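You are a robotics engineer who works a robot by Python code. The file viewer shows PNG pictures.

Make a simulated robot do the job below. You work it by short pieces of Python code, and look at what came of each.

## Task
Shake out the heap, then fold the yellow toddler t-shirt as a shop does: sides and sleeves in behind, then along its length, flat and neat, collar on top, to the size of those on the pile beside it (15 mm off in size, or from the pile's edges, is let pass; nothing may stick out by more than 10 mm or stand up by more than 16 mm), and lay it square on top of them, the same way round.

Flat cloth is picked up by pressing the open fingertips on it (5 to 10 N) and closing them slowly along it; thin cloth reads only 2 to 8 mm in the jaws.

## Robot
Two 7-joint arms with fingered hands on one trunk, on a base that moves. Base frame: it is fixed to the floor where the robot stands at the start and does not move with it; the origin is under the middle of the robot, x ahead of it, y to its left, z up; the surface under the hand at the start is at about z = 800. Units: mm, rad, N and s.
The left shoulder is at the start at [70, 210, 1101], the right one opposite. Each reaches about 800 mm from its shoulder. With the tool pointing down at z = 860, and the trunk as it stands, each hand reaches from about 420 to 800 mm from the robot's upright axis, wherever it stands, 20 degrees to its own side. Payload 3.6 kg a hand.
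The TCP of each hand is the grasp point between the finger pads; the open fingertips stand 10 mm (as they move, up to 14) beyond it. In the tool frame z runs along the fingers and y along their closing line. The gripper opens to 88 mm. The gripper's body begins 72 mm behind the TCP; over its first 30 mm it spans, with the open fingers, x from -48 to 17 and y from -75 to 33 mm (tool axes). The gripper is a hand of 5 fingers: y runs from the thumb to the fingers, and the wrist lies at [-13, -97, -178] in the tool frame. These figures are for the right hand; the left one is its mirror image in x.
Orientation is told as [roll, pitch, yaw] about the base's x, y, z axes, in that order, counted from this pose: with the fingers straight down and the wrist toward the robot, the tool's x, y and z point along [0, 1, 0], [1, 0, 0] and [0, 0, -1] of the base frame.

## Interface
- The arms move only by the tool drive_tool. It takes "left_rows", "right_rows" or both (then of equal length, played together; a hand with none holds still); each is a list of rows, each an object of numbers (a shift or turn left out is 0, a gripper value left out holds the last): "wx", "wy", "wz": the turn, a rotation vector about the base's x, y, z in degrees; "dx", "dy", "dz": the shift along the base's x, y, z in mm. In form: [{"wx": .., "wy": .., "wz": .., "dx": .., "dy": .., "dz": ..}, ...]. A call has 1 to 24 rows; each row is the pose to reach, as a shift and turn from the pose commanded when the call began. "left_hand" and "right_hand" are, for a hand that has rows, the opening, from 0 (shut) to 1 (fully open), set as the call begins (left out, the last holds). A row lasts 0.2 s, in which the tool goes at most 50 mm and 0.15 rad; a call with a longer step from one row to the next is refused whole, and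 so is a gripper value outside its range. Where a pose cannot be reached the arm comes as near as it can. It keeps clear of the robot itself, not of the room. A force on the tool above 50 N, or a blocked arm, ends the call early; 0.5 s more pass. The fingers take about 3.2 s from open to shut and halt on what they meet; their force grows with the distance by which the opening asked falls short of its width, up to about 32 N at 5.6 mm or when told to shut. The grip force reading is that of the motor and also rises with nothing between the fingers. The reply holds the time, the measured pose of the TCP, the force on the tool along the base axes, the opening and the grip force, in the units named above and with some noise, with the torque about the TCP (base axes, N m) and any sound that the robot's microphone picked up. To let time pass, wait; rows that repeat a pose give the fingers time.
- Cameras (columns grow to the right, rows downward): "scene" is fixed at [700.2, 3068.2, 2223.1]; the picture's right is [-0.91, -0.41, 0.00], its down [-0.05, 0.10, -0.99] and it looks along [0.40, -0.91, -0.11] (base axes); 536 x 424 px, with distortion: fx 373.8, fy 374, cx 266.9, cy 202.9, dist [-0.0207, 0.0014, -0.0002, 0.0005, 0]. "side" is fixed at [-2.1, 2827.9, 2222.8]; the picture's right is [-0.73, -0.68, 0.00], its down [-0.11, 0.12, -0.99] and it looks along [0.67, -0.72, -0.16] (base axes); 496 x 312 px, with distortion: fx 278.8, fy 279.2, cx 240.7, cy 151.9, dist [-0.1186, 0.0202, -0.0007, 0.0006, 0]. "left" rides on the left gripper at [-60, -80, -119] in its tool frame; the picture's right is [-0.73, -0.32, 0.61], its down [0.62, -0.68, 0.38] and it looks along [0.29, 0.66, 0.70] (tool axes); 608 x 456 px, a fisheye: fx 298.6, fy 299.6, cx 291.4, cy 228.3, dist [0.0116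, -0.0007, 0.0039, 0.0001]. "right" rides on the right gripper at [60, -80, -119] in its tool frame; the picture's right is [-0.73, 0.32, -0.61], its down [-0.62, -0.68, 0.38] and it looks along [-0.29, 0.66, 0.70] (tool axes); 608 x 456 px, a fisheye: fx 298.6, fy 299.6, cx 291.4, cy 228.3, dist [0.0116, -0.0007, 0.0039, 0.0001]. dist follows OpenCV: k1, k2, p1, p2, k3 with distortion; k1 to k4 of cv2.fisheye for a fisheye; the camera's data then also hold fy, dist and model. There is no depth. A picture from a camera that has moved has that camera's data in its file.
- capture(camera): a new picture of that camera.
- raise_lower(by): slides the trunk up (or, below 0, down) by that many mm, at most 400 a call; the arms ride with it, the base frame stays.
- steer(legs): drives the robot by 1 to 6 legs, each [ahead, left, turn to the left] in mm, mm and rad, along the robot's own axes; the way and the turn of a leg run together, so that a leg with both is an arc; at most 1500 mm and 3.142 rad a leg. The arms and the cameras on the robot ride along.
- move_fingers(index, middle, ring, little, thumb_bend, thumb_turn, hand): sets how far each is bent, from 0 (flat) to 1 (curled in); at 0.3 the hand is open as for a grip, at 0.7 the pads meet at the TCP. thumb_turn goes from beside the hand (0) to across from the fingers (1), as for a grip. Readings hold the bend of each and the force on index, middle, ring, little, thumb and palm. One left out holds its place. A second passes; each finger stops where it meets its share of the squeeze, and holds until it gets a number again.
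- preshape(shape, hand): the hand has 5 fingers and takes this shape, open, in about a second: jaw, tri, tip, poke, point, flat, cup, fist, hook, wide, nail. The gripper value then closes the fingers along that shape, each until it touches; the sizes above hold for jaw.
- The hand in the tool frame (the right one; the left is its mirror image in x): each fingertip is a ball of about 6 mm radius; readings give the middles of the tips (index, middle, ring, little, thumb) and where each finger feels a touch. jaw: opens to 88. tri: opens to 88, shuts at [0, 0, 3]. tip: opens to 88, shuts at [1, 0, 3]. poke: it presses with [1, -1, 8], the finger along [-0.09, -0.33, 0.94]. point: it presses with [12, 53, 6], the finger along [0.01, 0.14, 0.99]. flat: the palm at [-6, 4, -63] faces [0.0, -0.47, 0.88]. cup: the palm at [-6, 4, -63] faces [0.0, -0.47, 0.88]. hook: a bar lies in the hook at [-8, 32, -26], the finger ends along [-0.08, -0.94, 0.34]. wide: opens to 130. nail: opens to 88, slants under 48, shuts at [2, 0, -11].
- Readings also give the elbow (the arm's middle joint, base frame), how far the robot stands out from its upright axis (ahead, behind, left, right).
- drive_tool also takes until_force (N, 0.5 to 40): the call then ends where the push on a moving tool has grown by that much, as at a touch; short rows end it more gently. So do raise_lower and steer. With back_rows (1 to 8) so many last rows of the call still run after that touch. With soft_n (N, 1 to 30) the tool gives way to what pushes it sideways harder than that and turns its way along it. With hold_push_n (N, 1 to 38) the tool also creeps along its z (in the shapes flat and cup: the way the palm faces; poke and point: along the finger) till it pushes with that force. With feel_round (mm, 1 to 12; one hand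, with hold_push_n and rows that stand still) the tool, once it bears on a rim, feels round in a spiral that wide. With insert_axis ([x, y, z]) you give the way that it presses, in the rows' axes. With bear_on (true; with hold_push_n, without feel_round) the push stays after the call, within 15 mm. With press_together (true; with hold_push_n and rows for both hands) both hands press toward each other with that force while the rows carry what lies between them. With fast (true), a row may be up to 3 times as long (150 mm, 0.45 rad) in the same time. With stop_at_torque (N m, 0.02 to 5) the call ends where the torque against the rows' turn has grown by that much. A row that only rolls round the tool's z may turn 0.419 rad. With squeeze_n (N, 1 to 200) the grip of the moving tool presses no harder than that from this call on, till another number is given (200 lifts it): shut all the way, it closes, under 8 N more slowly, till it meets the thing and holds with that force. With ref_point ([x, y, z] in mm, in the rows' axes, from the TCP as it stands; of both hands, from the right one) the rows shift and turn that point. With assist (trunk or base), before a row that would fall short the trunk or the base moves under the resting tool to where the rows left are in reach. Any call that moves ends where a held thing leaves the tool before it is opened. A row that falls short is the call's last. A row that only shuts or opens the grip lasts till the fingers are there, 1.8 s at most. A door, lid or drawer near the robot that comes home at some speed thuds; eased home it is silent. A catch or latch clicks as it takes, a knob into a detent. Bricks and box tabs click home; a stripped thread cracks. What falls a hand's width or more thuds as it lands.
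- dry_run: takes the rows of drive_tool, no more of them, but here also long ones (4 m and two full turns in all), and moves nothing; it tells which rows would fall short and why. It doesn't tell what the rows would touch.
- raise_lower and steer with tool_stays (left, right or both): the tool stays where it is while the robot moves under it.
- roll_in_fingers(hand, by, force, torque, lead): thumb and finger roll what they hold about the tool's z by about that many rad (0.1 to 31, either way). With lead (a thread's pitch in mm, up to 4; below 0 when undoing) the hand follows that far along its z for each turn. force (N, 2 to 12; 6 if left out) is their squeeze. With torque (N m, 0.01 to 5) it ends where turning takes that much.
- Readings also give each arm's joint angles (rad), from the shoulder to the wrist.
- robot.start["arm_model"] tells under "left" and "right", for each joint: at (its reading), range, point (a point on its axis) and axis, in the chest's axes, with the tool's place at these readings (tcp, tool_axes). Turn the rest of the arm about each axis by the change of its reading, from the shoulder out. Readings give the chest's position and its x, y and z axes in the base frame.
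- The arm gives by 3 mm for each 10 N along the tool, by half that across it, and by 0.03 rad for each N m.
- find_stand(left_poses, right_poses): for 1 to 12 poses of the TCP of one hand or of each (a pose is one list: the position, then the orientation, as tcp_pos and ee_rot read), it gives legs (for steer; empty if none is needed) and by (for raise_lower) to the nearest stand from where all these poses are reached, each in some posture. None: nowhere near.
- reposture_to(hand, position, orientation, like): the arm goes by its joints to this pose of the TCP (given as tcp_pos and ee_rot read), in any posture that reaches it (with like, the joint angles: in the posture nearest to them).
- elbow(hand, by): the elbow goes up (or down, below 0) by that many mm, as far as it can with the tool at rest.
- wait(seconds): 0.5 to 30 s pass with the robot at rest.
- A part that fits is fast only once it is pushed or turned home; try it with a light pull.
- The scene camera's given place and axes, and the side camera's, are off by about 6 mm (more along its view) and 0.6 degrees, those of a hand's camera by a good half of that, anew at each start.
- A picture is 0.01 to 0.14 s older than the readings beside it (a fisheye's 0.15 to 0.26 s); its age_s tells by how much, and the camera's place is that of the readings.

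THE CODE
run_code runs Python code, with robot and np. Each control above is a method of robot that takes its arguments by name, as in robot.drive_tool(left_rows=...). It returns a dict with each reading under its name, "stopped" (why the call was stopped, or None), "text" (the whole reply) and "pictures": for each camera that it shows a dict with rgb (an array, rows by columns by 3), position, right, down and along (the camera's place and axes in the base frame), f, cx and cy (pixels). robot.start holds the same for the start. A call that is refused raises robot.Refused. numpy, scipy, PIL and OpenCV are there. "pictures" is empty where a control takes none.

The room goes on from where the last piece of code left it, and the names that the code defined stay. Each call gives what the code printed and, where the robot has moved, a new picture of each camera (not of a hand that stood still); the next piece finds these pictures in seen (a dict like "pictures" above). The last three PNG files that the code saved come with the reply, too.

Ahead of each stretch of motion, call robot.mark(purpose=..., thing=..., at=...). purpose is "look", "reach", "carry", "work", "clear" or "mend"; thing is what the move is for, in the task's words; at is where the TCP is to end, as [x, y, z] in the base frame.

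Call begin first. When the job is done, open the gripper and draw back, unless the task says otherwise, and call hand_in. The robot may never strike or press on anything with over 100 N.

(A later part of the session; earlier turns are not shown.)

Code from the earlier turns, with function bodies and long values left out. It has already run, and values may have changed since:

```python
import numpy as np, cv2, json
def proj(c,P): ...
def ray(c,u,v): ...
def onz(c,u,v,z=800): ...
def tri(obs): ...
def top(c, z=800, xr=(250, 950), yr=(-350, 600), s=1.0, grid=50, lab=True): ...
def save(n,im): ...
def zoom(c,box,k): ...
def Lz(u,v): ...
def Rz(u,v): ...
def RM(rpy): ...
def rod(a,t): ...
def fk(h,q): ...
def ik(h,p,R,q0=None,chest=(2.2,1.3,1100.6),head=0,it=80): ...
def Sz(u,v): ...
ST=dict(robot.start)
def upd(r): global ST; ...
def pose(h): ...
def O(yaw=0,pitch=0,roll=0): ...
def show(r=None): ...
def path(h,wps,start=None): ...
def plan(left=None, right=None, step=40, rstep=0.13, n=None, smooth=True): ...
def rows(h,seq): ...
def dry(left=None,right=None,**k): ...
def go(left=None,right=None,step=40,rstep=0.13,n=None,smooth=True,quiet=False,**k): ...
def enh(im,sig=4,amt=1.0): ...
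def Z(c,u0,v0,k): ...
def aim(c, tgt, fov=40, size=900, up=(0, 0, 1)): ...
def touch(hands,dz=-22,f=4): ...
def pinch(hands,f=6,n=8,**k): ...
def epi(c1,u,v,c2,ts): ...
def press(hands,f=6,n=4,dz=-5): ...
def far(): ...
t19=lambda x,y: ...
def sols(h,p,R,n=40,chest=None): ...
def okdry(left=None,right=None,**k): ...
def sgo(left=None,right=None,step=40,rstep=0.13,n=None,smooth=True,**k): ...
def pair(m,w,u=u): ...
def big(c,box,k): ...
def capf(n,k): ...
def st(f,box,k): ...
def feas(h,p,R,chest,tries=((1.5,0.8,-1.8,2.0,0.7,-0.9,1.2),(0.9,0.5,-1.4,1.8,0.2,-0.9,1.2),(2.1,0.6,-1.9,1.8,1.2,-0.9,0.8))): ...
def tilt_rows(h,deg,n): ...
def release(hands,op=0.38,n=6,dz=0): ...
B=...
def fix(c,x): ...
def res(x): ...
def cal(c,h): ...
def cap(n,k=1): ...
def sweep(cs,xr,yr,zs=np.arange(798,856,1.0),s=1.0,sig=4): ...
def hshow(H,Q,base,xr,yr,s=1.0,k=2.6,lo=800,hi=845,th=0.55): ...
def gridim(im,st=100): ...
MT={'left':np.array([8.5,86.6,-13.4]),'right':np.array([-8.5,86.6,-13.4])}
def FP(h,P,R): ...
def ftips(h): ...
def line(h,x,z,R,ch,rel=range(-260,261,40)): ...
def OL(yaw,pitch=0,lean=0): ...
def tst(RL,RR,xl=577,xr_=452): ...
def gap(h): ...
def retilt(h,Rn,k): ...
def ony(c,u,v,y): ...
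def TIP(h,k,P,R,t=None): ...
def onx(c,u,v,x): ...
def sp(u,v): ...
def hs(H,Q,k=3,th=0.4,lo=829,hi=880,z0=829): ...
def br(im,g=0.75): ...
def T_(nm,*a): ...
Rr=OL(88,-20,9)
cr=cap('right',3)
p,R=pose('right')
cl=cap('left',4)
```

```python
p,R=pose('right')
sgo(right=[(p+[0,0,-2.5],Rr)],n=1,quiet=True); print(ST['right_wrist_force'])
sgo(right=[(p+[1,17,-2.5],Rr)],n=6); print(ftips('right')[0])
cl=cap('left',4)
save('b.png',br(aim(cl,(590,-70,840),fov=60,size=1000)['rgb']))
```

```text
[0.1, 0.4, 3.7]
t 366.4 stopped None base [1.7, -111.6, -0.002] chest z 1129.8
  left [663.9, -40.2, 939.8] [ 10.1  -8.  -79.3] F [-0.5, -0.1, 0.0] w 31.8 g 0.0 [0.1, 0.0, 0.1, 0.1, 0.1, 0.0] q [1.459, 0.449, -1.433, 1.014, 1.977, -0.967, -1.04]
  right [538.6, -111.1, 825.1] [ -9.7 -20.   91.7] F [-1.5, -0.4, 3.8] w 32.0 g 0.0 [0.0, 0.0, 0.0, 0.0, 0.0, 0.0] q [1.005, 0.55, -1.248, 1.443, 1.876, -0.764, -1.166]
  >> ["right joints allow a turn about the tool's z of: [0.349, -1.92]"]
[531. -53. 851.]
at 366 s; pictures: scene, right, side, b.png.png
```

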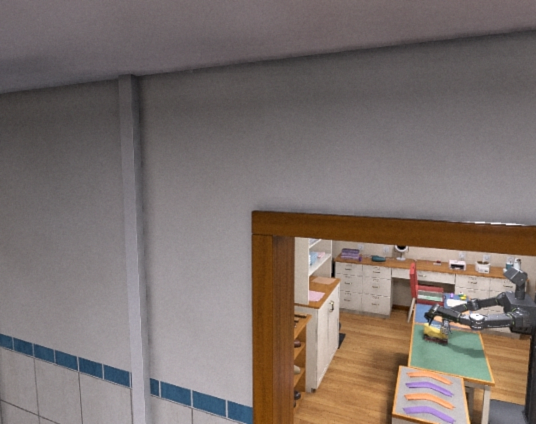

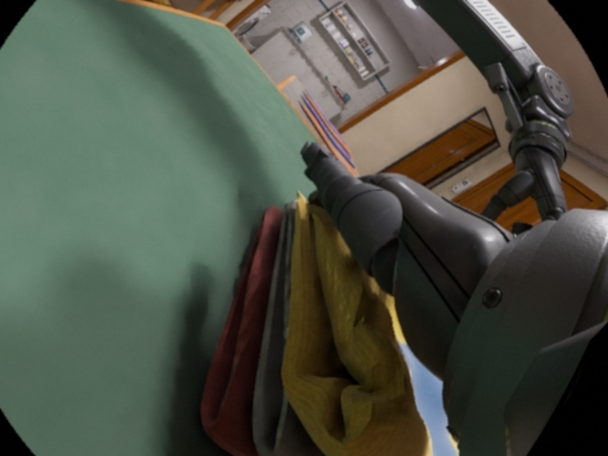

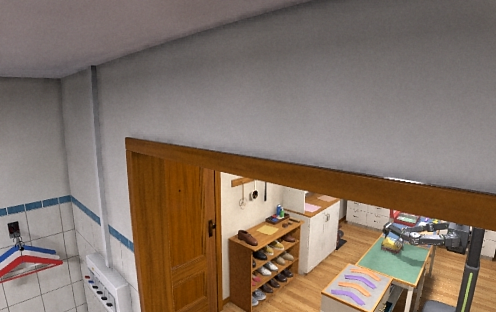

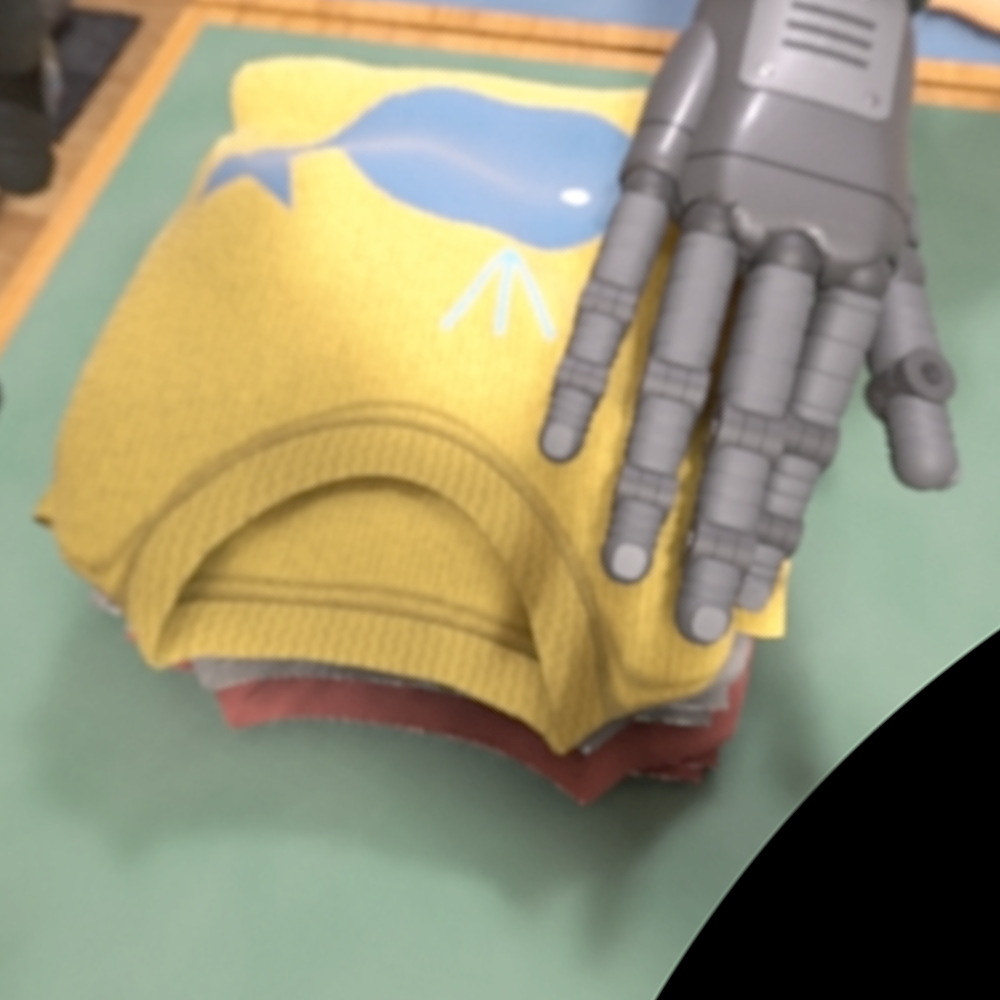

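```python
p,R=pose('right')
robot.mark(purpose='reach',thing='press the yellow t-shirt flat on the pile',at=[540,-190,880])
sgo(right=[(p+[0,0,25],Rr),([530,-185,885],O(86,-14))],step=25,quiet=True)
upd(robot.preshape(shape='flat',hand='right'))
cl=cap('left',6); cr=cap('right',6)
A=aim(cl,(610,-100,850),fov=62,size=1000); B=aim(cr,(590,-130,850),fov=66,size=1000)
save('a.png',gridim(br(A['rgb']))); save('b.png',gridim(br(B['rgb'])))
save('c.png',np.hstack([top(c,z=850,xr=(490,740),yr=(-250,20),s=2.6,grid=25) for c in (cl,cr)]))
```

```text
Traceback (most recent call last):
  File "code157", line 3, in <module>
    sgo(right=[(p+[0,0,25],Rr),([530,-185,885],O(86,-14))],step=25,quiet=True)
    ~~~^^^^^^^^^^^^^^^^^^^^^^^^^^^^^^^^^^^^^^^^^^^^^^^^^^^^^^^^^^^^^^^^^^^^^^^
  File "code37", line 12, in sgo
    if r['stopped'] and 'until_force' not in k: raise RuntimeError(r['stopped'])
                                                ^^^^^^^^^^^^^^^^^^^^^^^^^^^^^^^^
RuntimeError: stopped in row 4 (right hand): the held thing left the tool; the commanded pose is now the measured one
at 368 s; pictures: scene, right, side
```

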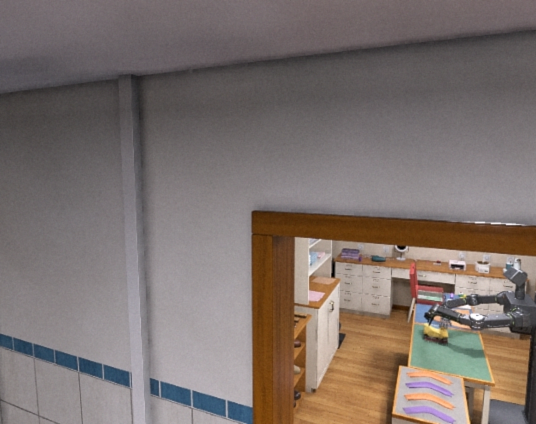

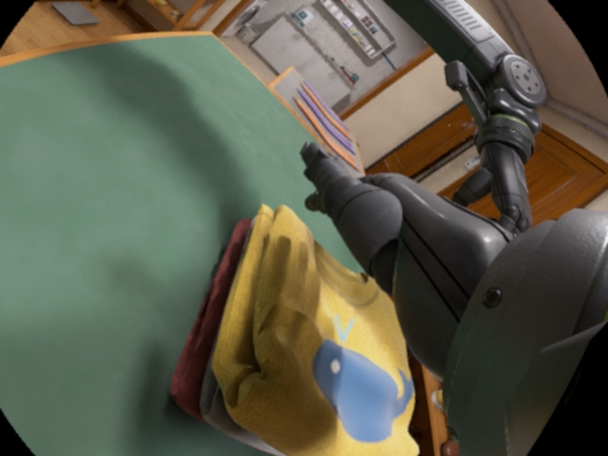

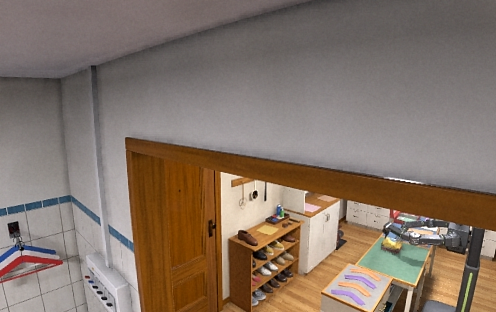

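```python
upd(robot.preshape(shape='flat',hand='right')); show()
cl=cap('left',6); cr=cap('right',6)
A=aim(cl,(610,-100,850),fov=62,size=1000); B=aim(cr,(590,-130,850),fov=75,size=1000)
save('a.png',gridim(br(A['rgb']))); save('b.png',gridim(br(B['rgb'])))
save('c.png',np.hstack([top(c,z=850,xr=(490,740),yr=(-250,20),s=2.6,grid=25) for c in (cl,cr)])); print(cr['position'])
```

```text
t 368.4 stopped None base [1.7, -111.6, -0.004] chest z 1130.6
  left [664.1, -40.1, 939.7] [ 10.1  -8.  -79.3] F [-0.7, -0.5, -0.3] w 31.8 g 0.0 [0.1, 0.0, 0.1, 0.0, 0.1, 0.0] q [1.457, 0.449, -1.433, 1.018, 1.976, -0.965, -1.04]
  right [535.5, -142.6, 875.6] [ -3.6 -15.8  87.5] F [-0.3, 1.4, -0.1] w 0.0 g 0.1 [0.0, 0.0, 0.0, 0.0, 0.0, 0.1] q [1.141, 0.637, -1.278, 1.531, 1.88, -0.876, -0.942]
[ 459.7 -251.4  966.2]
at 368 s; pictures: scene, right, side, a.png.png, b.png.png, c.png.png
```

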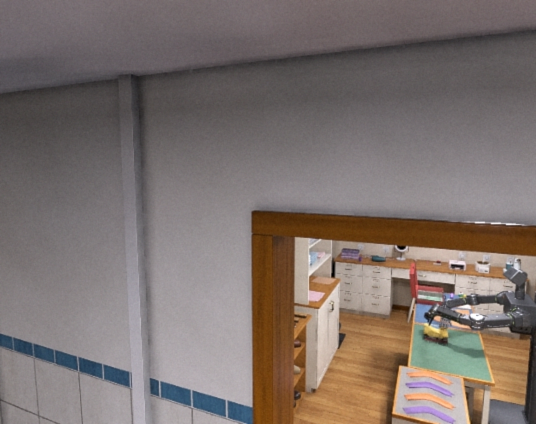

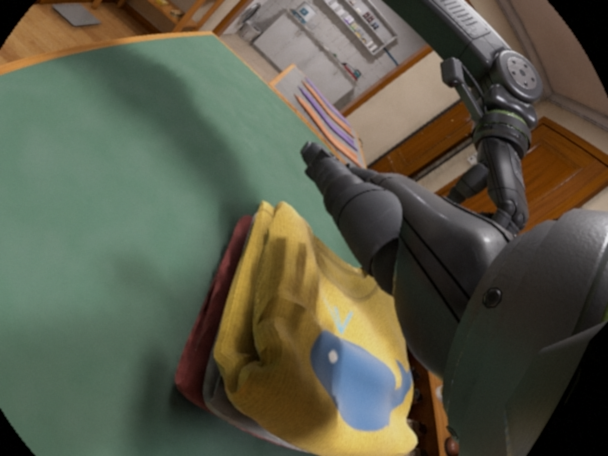

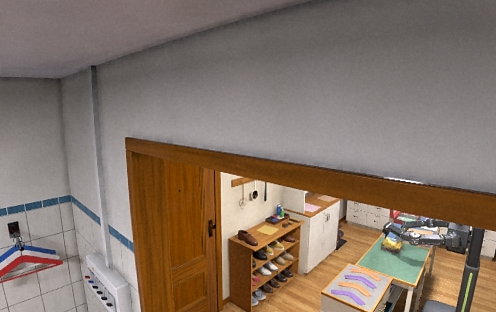

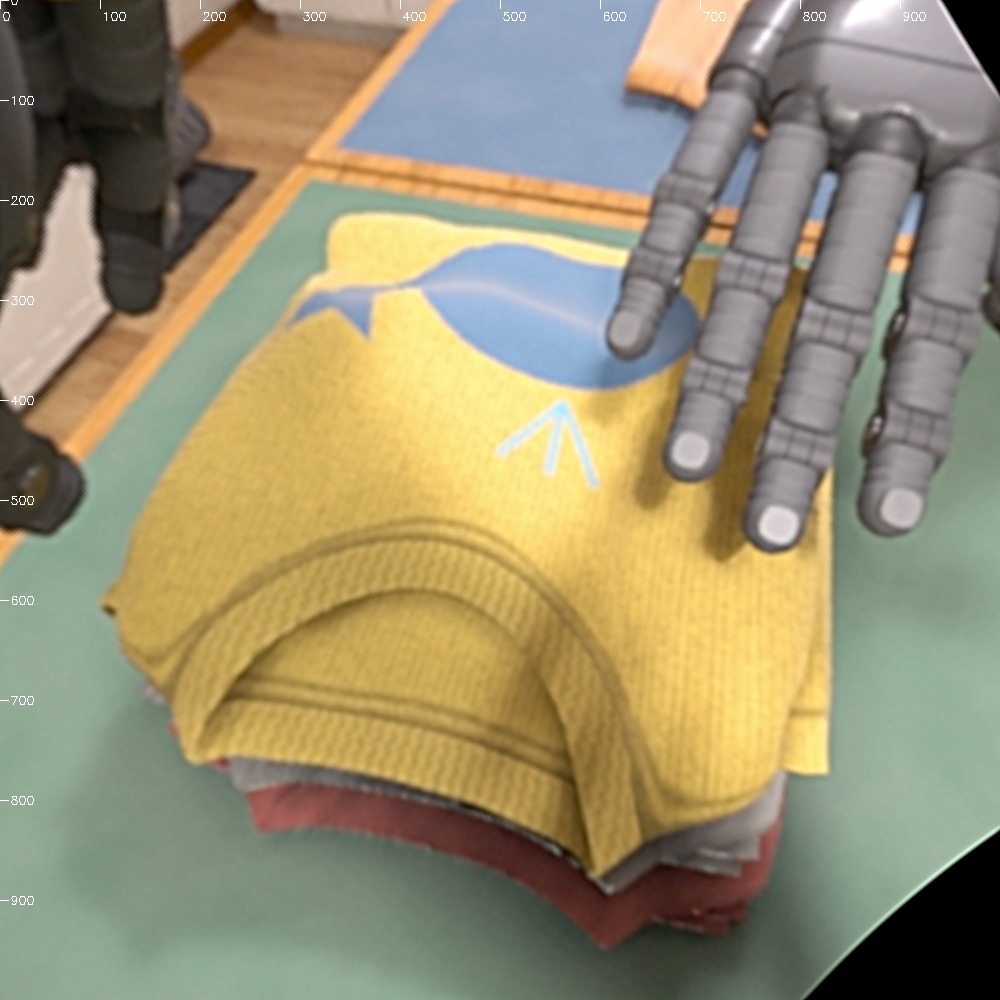

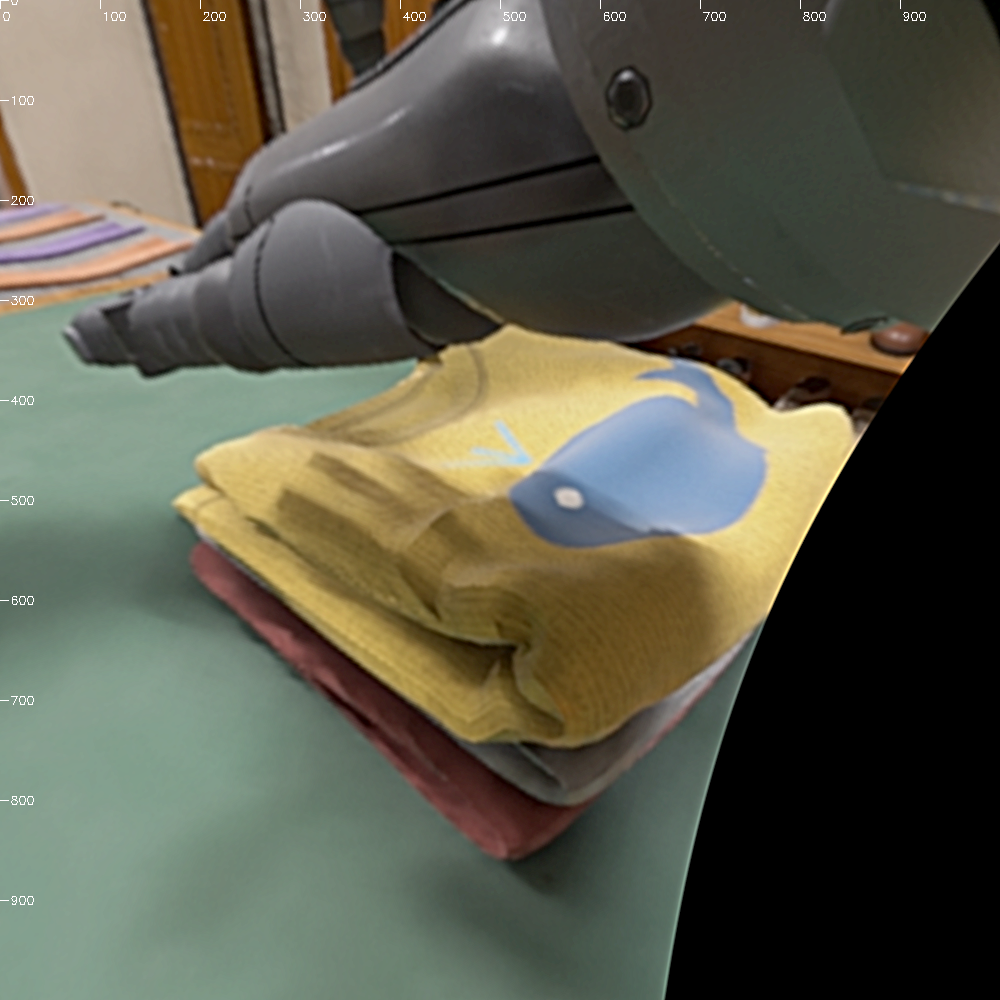

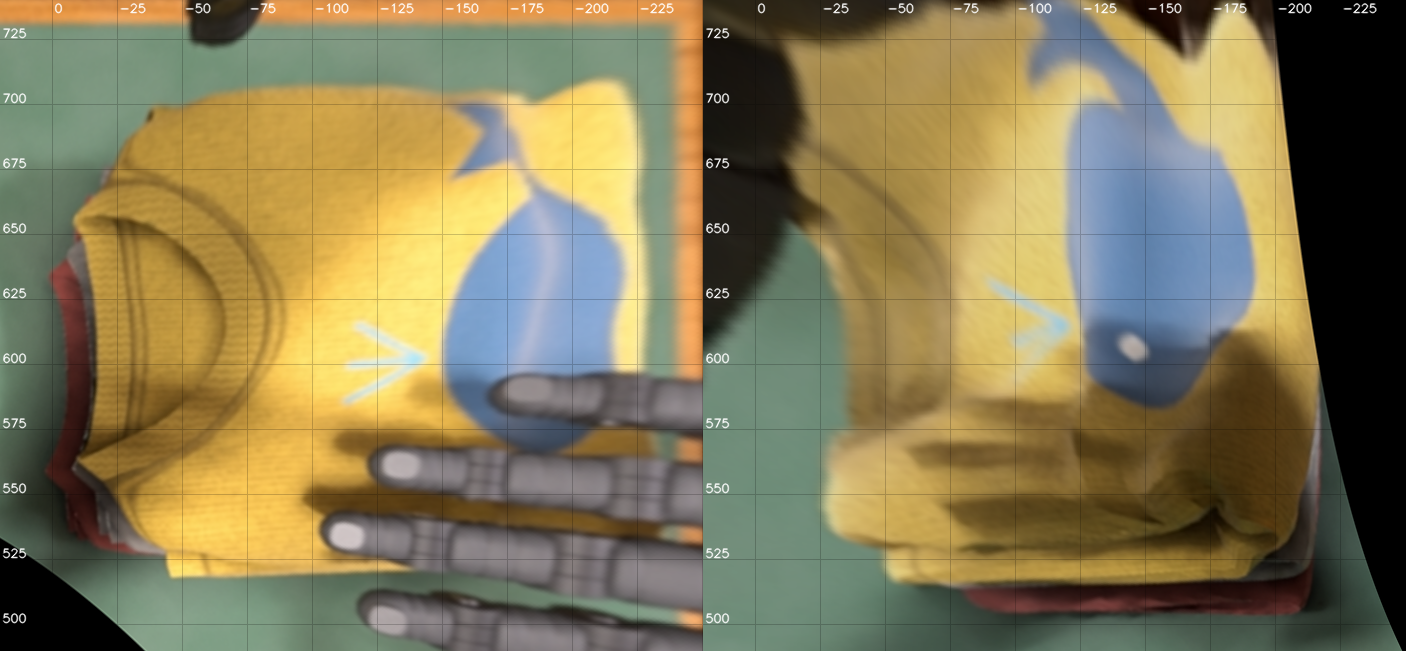

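```python
import inspect
print(pose('left'), pose('right'))
show()
```

```text
(array([664.1, -40.1, 939.7]), array([[ 1. ,  0.2,  0.2],
       [ 0.2, -1. , -0.1],
       [ 0.2,  0.1, -1. ]])) (array([ 535.5, -142.6,  875.6]), array([[-1. ,  0. ,  0.1],
       [ 0.1,  1. ,  0.3],
       [-0.1,  0.3, -1. ]]))
t 368.4 stopped None base [1.7, -111.6, -0.004] chest z 1130.6
  left [664.1, -40.1, 939.7] [ 10.1  -8.  -79.3] F [-0.7, -0.5, -0.3] w 31.8 g 0.0 [0.1, 0.0, 0.1, 0.0, 0.1, 0.0] q [1.457, 0.449, -1.433, 1.018, 1.976, -0.965, -1.04]
  right [535.5, -142.6, 875.6] [ -3.6 -15.8  87.5] F [-0.3, 1.4, -0.1] w 0.0 g 0.1 [0.0, 0.0, 0.0, 0.0, 0.0, 0.1] q [1.141, 0.637, -1.278, 1.531, 1.88, -0.876, -0.942]
at 368 s; pictures: none, as the robot has not moved
```

```python
cl=cap('left',3); cr=cap('right',3); cs=cap('scene',6)
save('a.png',np.hstack([cl['rgb'],cr['rgb']]))
save('b.png',top(cl,z=858,xr=(480,750),yr=(-260,30),s=3,grid=25))
print(ftips('left'),ftips('right'), MT)
```

```text
[[668. -62. 939.]
 [663. -32. 980.]
 [675. -26. 988.]
 [682. -21. 995.]
 [660. -18. 935.]] [[ 528.  -71.  914.]
 [ 547.  -64.  910.]
 [ 565.  -72.  916.]
 [ 582.  -92.  924.]
 [ 501. -105.  924.]] {'left': array([  8.5,  86.6, -13.4]), 'right': array([ -8.5,  86.6, -13.4])}
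at 368 s; pictures: a.png.png, b.png.png
```

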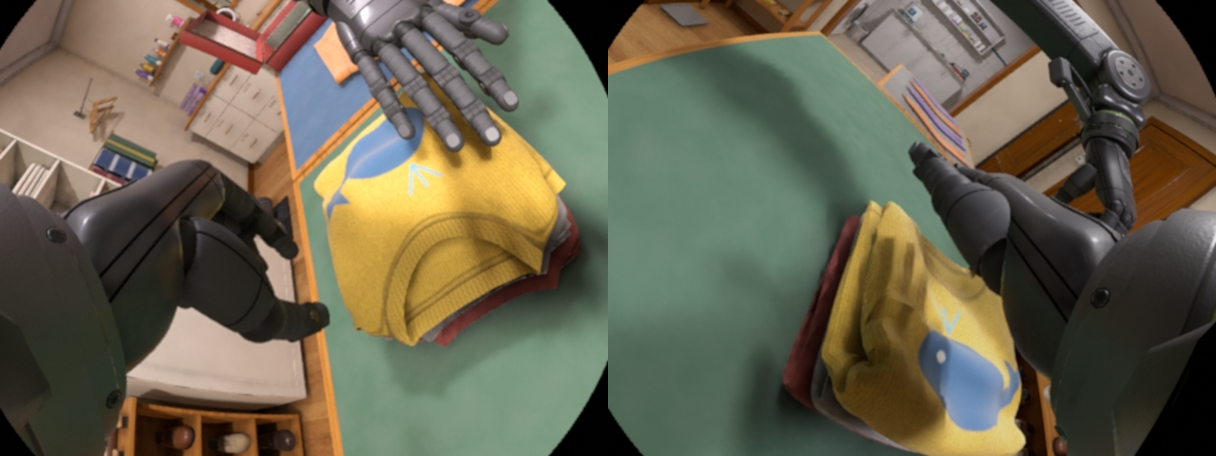

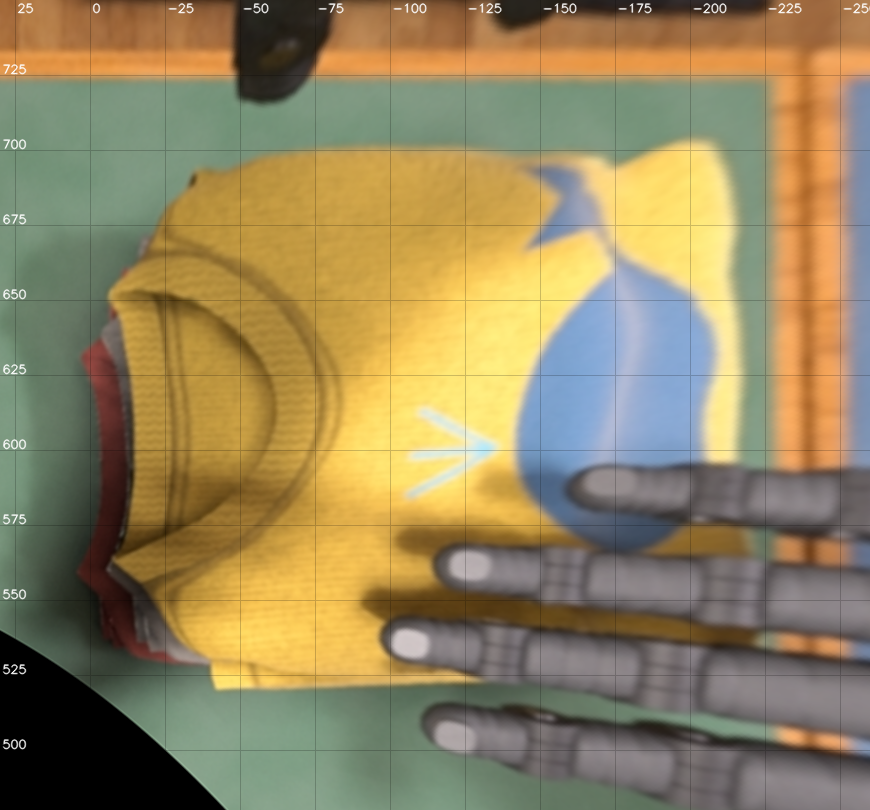

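```python
import io,contextlib
def quietdry(**k):
    with contextlib.redirect_stdout(io.StringIO()):
        try: return okdry(**k)
        except Exception as e: return str(e)[:40]
for yaw in (88,70,50,30):
    for pit in (-22,-28,-33):
        print(yaw,pit,[quietdry(right=[FP('right',(x,y,853),O(yaw,pit))]) for x,y in [(560,-120),(610,-120),(660,-120),(560,-190),(610,-190),(660,-190),(690,-190)]])
```

```text
88 -22 [True, True, False, True, True, False, False]
88 -28 [True, True, False, True, True, False, False]
88 -33 [True, True, False, True, True, False, False]
70 -22 [True, True, True, True, True, True, True]
70 -28 [True, True, True, True, True, True, True]
70 -33 [True, True, True, True, True, True, True]
50 -22 [True, True, True, True, True, True, True]
50 -28 [True, True, True, True, True, True, True]
50 -33 [True, True, True, True, True, True, True]
30 -22 [True, True, True, True, True, True, True]
30 -28 [True, True, True, True, True, True, True]
30 -33 [True, True, True, True, True, True, True]
at 368 s; pictures: scene, side
```

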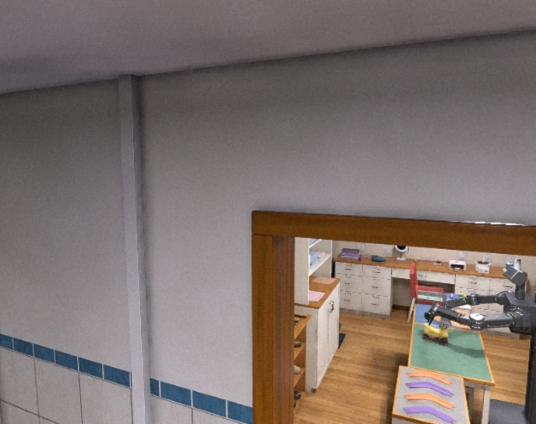

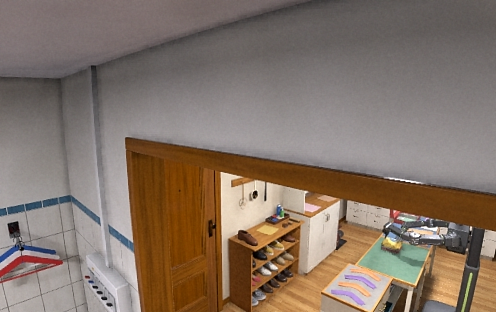

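```python
R=O(76,-29)
P=np.array([612,-110,853.])
robot.mark(purpose='work',thing='yellow toddler t-shirt',at=FP('right',P,R)[0].round().tolist())
sgo(right=[FP('right',(595,-100,900),O(80,-25)),FP('right',P+[0,0,28],R)],quiet=True)
print(ftips('right'))
r=go(right=[FP('right',P+[0,0,-5],R)],step=6,until_force=9)
print(ftips('right'))
c1=cap('left',2); save('a',top(c1,z=858,xr=(480,750),yr=(-260,30),s=3,grid=25))
```

```text
[[ 592. -115.  881.]
 [ 613. -111.  879.]
 [ 629. -122.  881.]
 [ 641. -146.  884.]
 [ 560. -145.  884.]]
t 371.7 stopped stopped in row 6 (right hand): the force on the tool changed by as much as was asked; the commanded pose now lies on the row's line, as far along as the tool got base [1.7, -111.6, -0.002] chest z 1130.5
  left [664.0, -40.1, 939.6] [ 10.1  -8.  -79.3] F [-0.1, -0.1, -0.5] w 31.8 g 0.1 [0.0, 0.1, 0.1, 0.0, 0.0, 0.1] q [1.457, 0.449, -1.433, 1.014, 1.977, -0.965, -1.042]
  right [587.0, -175.4, 801.7] [ -0.1 -29.2  76.1] F [0.0, 2.4, 4.1] w 0.0 g 0.0 [0.0, 0.0, 0.1, 0.1, 0.0, 0.0] q [0.873, 0.538, -1.035, 1.154, 2.114, -0.85, -1.372]
  >> ["right joints allow a turn about the tool's z of: [0.524, -0.698]", "stopped in row 6 (right hand): the force on the tool changed by as much as was asked; the commanded pose now lies on the row's line, as far along as the tool got"]
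[[ 592. -114.  857.]
 [ 612. -110.  857.]
 [ 628. -122.  860.]
 [ 642. -147.  860.]
 [ 559. -147.  859.]]
at 372 s; pictures: scene, right, side, a.png
```

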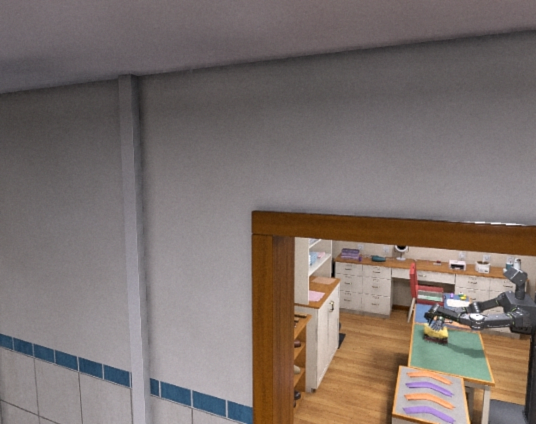

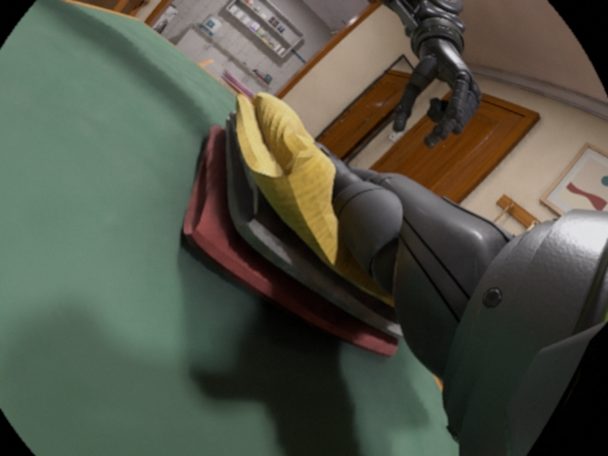

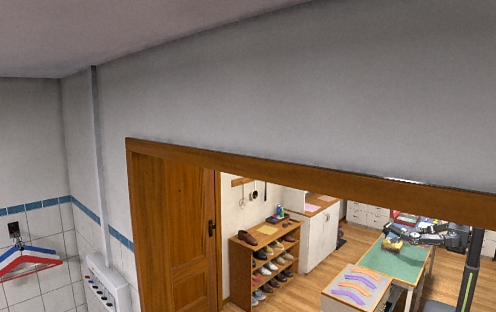

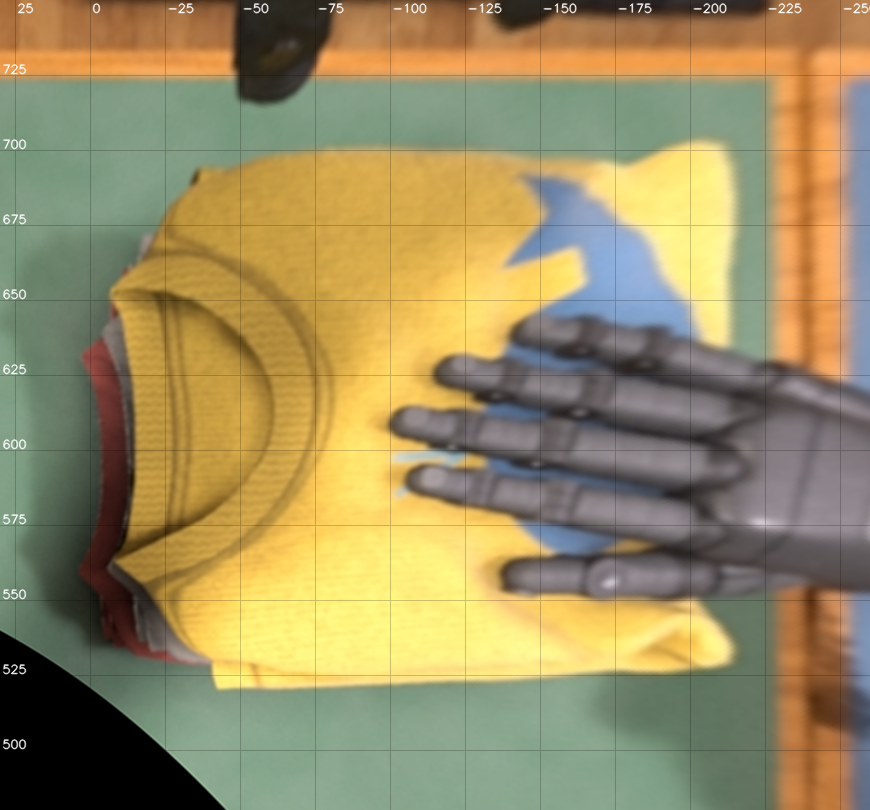

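```python
R=O(66,-24)
P2=np.array([668,-128,853.])
robot.mark(purpose='work',thing='yellow toddler t-shirt',at=FP('right',P2,R)[0].round().tolist())
p,Rn=pose('right')
go(right=[(p+[0,0,25],Rn),FP('right',P2+[-6,-10,45],R)],quiet=True,step=25)
print(ftips('right'))
c1=cap('left',2); save('a',top(c1,z=858,xr=(480,750),yr=(-260,30),s=3,grid=25))
cr=cap('right',2); save('b',aim(cr,(610,-170,850),70)['rgb'])
```

```text
[[ 642. -137.  899.]
 [ 664. -136.  901.]
 [ 677. -152.  900.]
 [ 685. -179.  902.]
 [ 604. -163.  904.]]
at 373 s; pictures: scene, right, side, a.png, b.png
```

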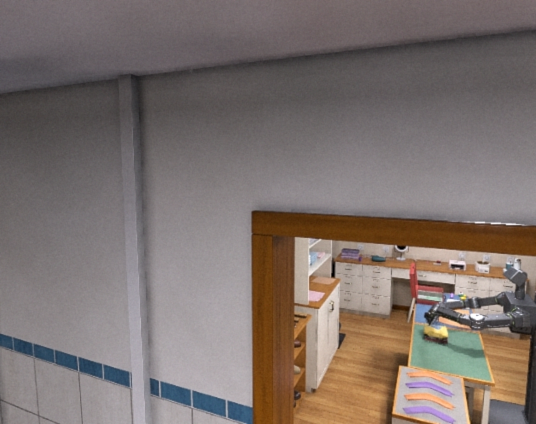

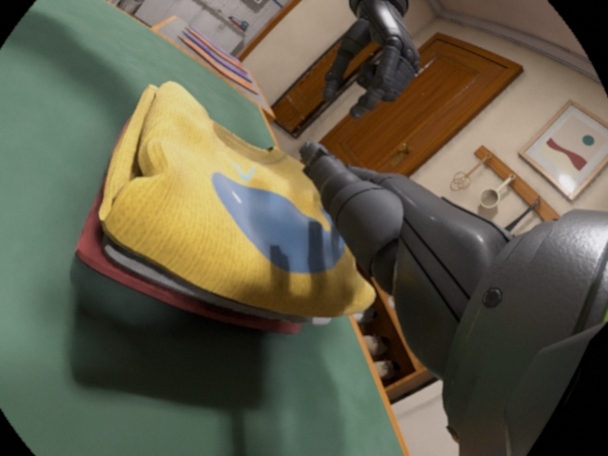

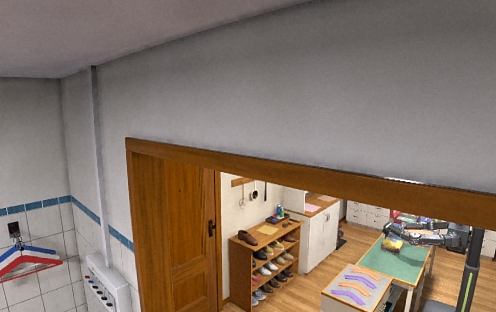

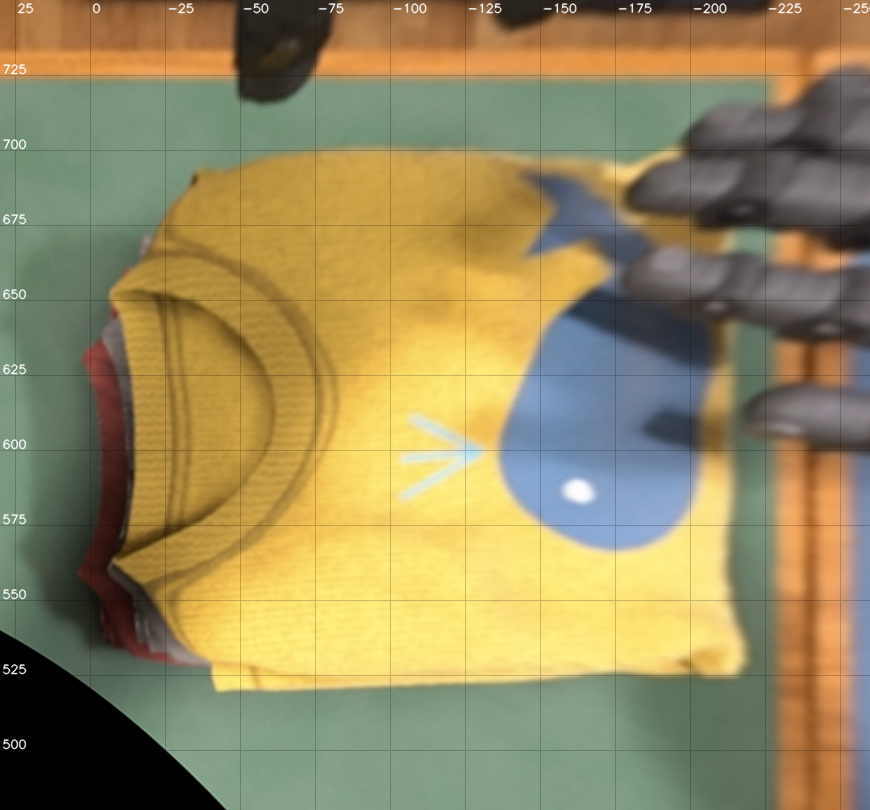

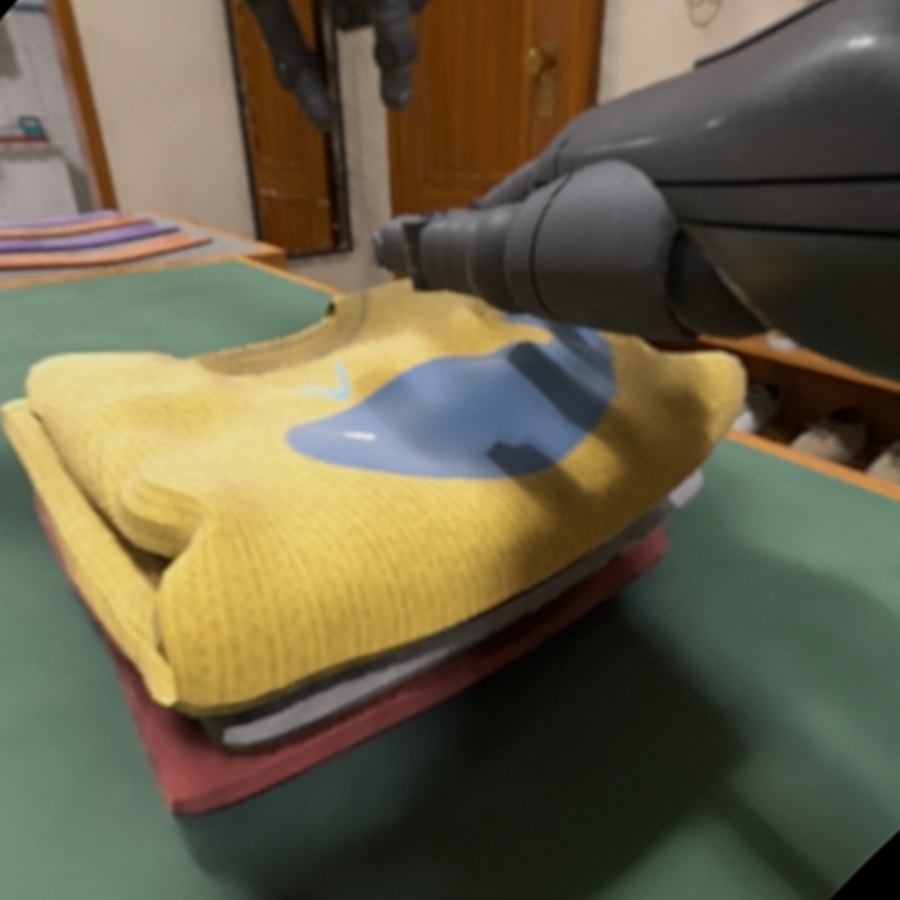

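```python
def pat(h,P,R,f=9,via=None,above=26,hold=0):
    P=np.array(P,float)
    w=([] if via is None else via)+[FP(h,P+[0,0,above],R)]
    go(**{h:w},quiet=True,step=25)
    r=go(**{h:[FP(h,P+[0,0,-6],R)]},step=7,until_force=f,quiet=True)
    print('pat',P,'tips',ftips(h).tolist(),'F',ST[h+'_force'] if h+'_force' in ST else '',[ (k,v) for k,v in ST.items() if k.startswith(h) and 'finger_force' in k], r['stopped'] and r['stopped'][:60])
    return r
print([k for k in ST.keys()])
P2=np.array([680,-132,853.]);R=O(66,-25)
r=pat('right',P2,R)
show()
c1=cap('left',2); save('a',top(c1,z=858,xr=(480,750),yr=(-260,30),s=3,grid=25))
```

```text
['stopped', 'text', 'time', 'left_tcp_pos', 'left_ee_rot', 'left_wrist_force', 'left_moment', 'left_width', 'left_finger_force', 'left_shape', 'left_bend', 'left_finger forces', 'left_fingertips', 'left_joint angles', 'left_elbow', 'right_tcp_pos', 'right_ee_rot', 'right_wrist_force', 'right_moment', 'right_width', 'right_finger_force', 'right_shape', 'right_bend', 'right_finger forces', 'right_fingertips', 'right_joint angles', 'right_elbow', "right joints allow a turn about the tool's z of", 'trunk travel left (down, up)', 'robot x, y, heading', 'stands out', 'chest position', 'chest axes', 'pictures']
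pat [ 680. -132.  853.] tips [[660.0, -133.0, 858.0], [680.0, -132.0, 856.0], [695.0, -148.0, 855.0], [702.0, -175.0, 856.0], [622.0, -160.0, 856.0]] F  [('right_finger_force', 0.1)] None
t 376.0 stopped None base [1.7, -111.6, -0.004] chest z 1131.2
  left [663.7, -40.1, 939.9] [ 10.1  -8.  -79.3] F [-0.1, 0.0, -0.6] w 31.8 g 0.1 [0.0, 0.0, 0.0, 0.1, 0.0, 0.0] q [1.456, 0.449, -1.433, 1.014, 1.976, -0.965, -1.042]
  right [642.7, -195.9, 801.1] [ -0.2 -25.7  65.9] F [-0.2, 1.6, 5.8] w 0.0 g 0.1 [0.0, 0.0, 0.0, 0.1, 0.0, 0.1] q [0.96, 0.469, -1.061, 0.969, 2.054, -0.778, -1.286]
  >> ["right joints allow a turn about the tool's z of: [0.349, -0.349]"]
at 376 s; pictures: scene, right, side, a.png
```

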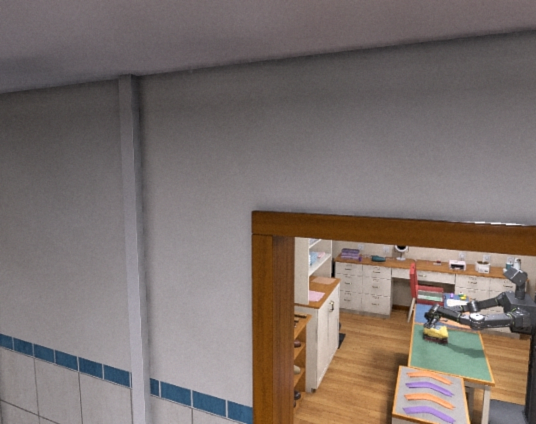

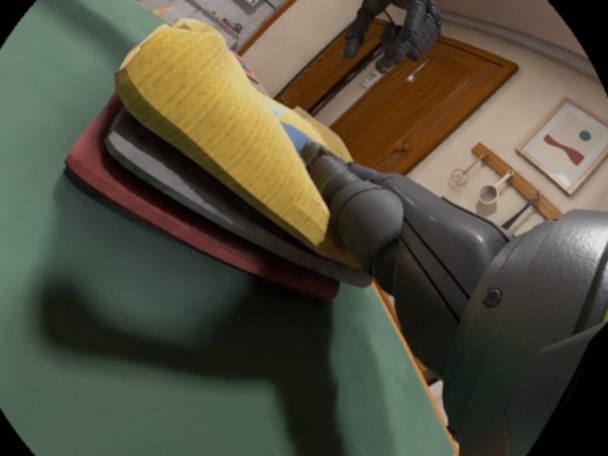

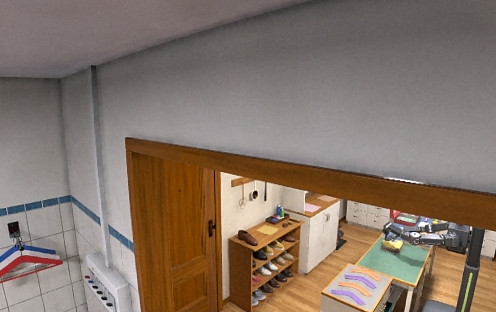

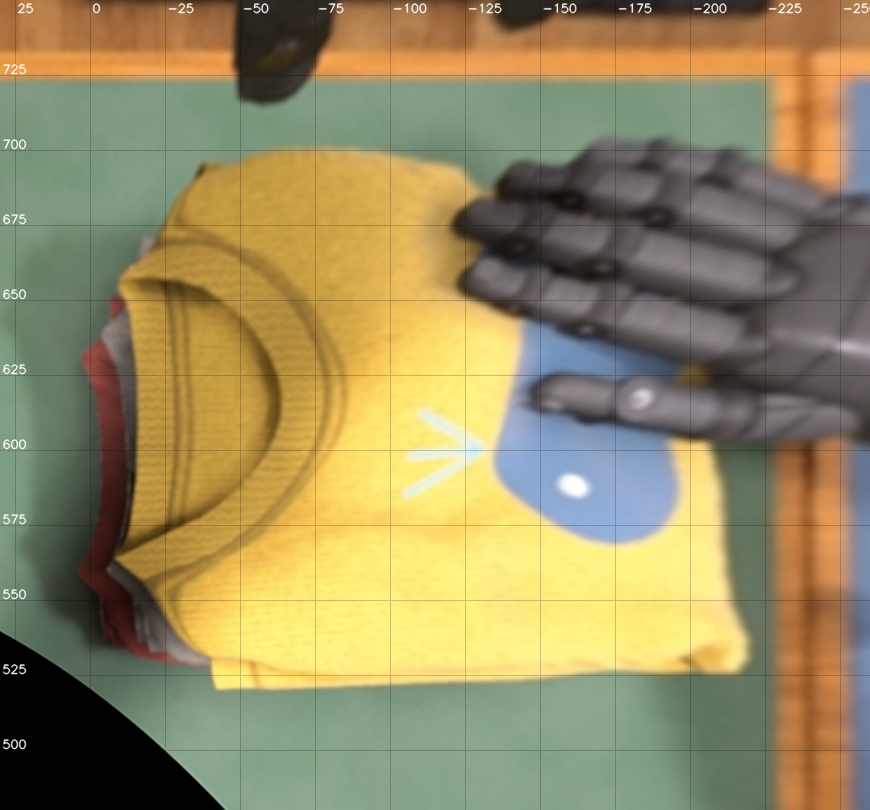

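```python
def lift(h,dz=24):
    p,R=pose(h); return [(p+[0,0,dz],R)]
R=O(70,-23); P=np.array([678,-184,851.])
robot.mark(purpose='work',thing='yellow toddler t-shirt',at=FP('right',P,R)[0].round().tolist())
go(right=lift('right',26)+[FP('right',P+[0,0,36],R)],quiet=True,step=25)
c1=cap('left',2); cr=cap('right',2)
save('a',top(c1,z=858,xr=(480,750),yr=(-260,30),s=3,grid=25)); save('b',aim(cr,(620,-190,850),70)['rgb'])
```

```text
at 378 s; pictures: scene, right, side, a.png, b.png
```

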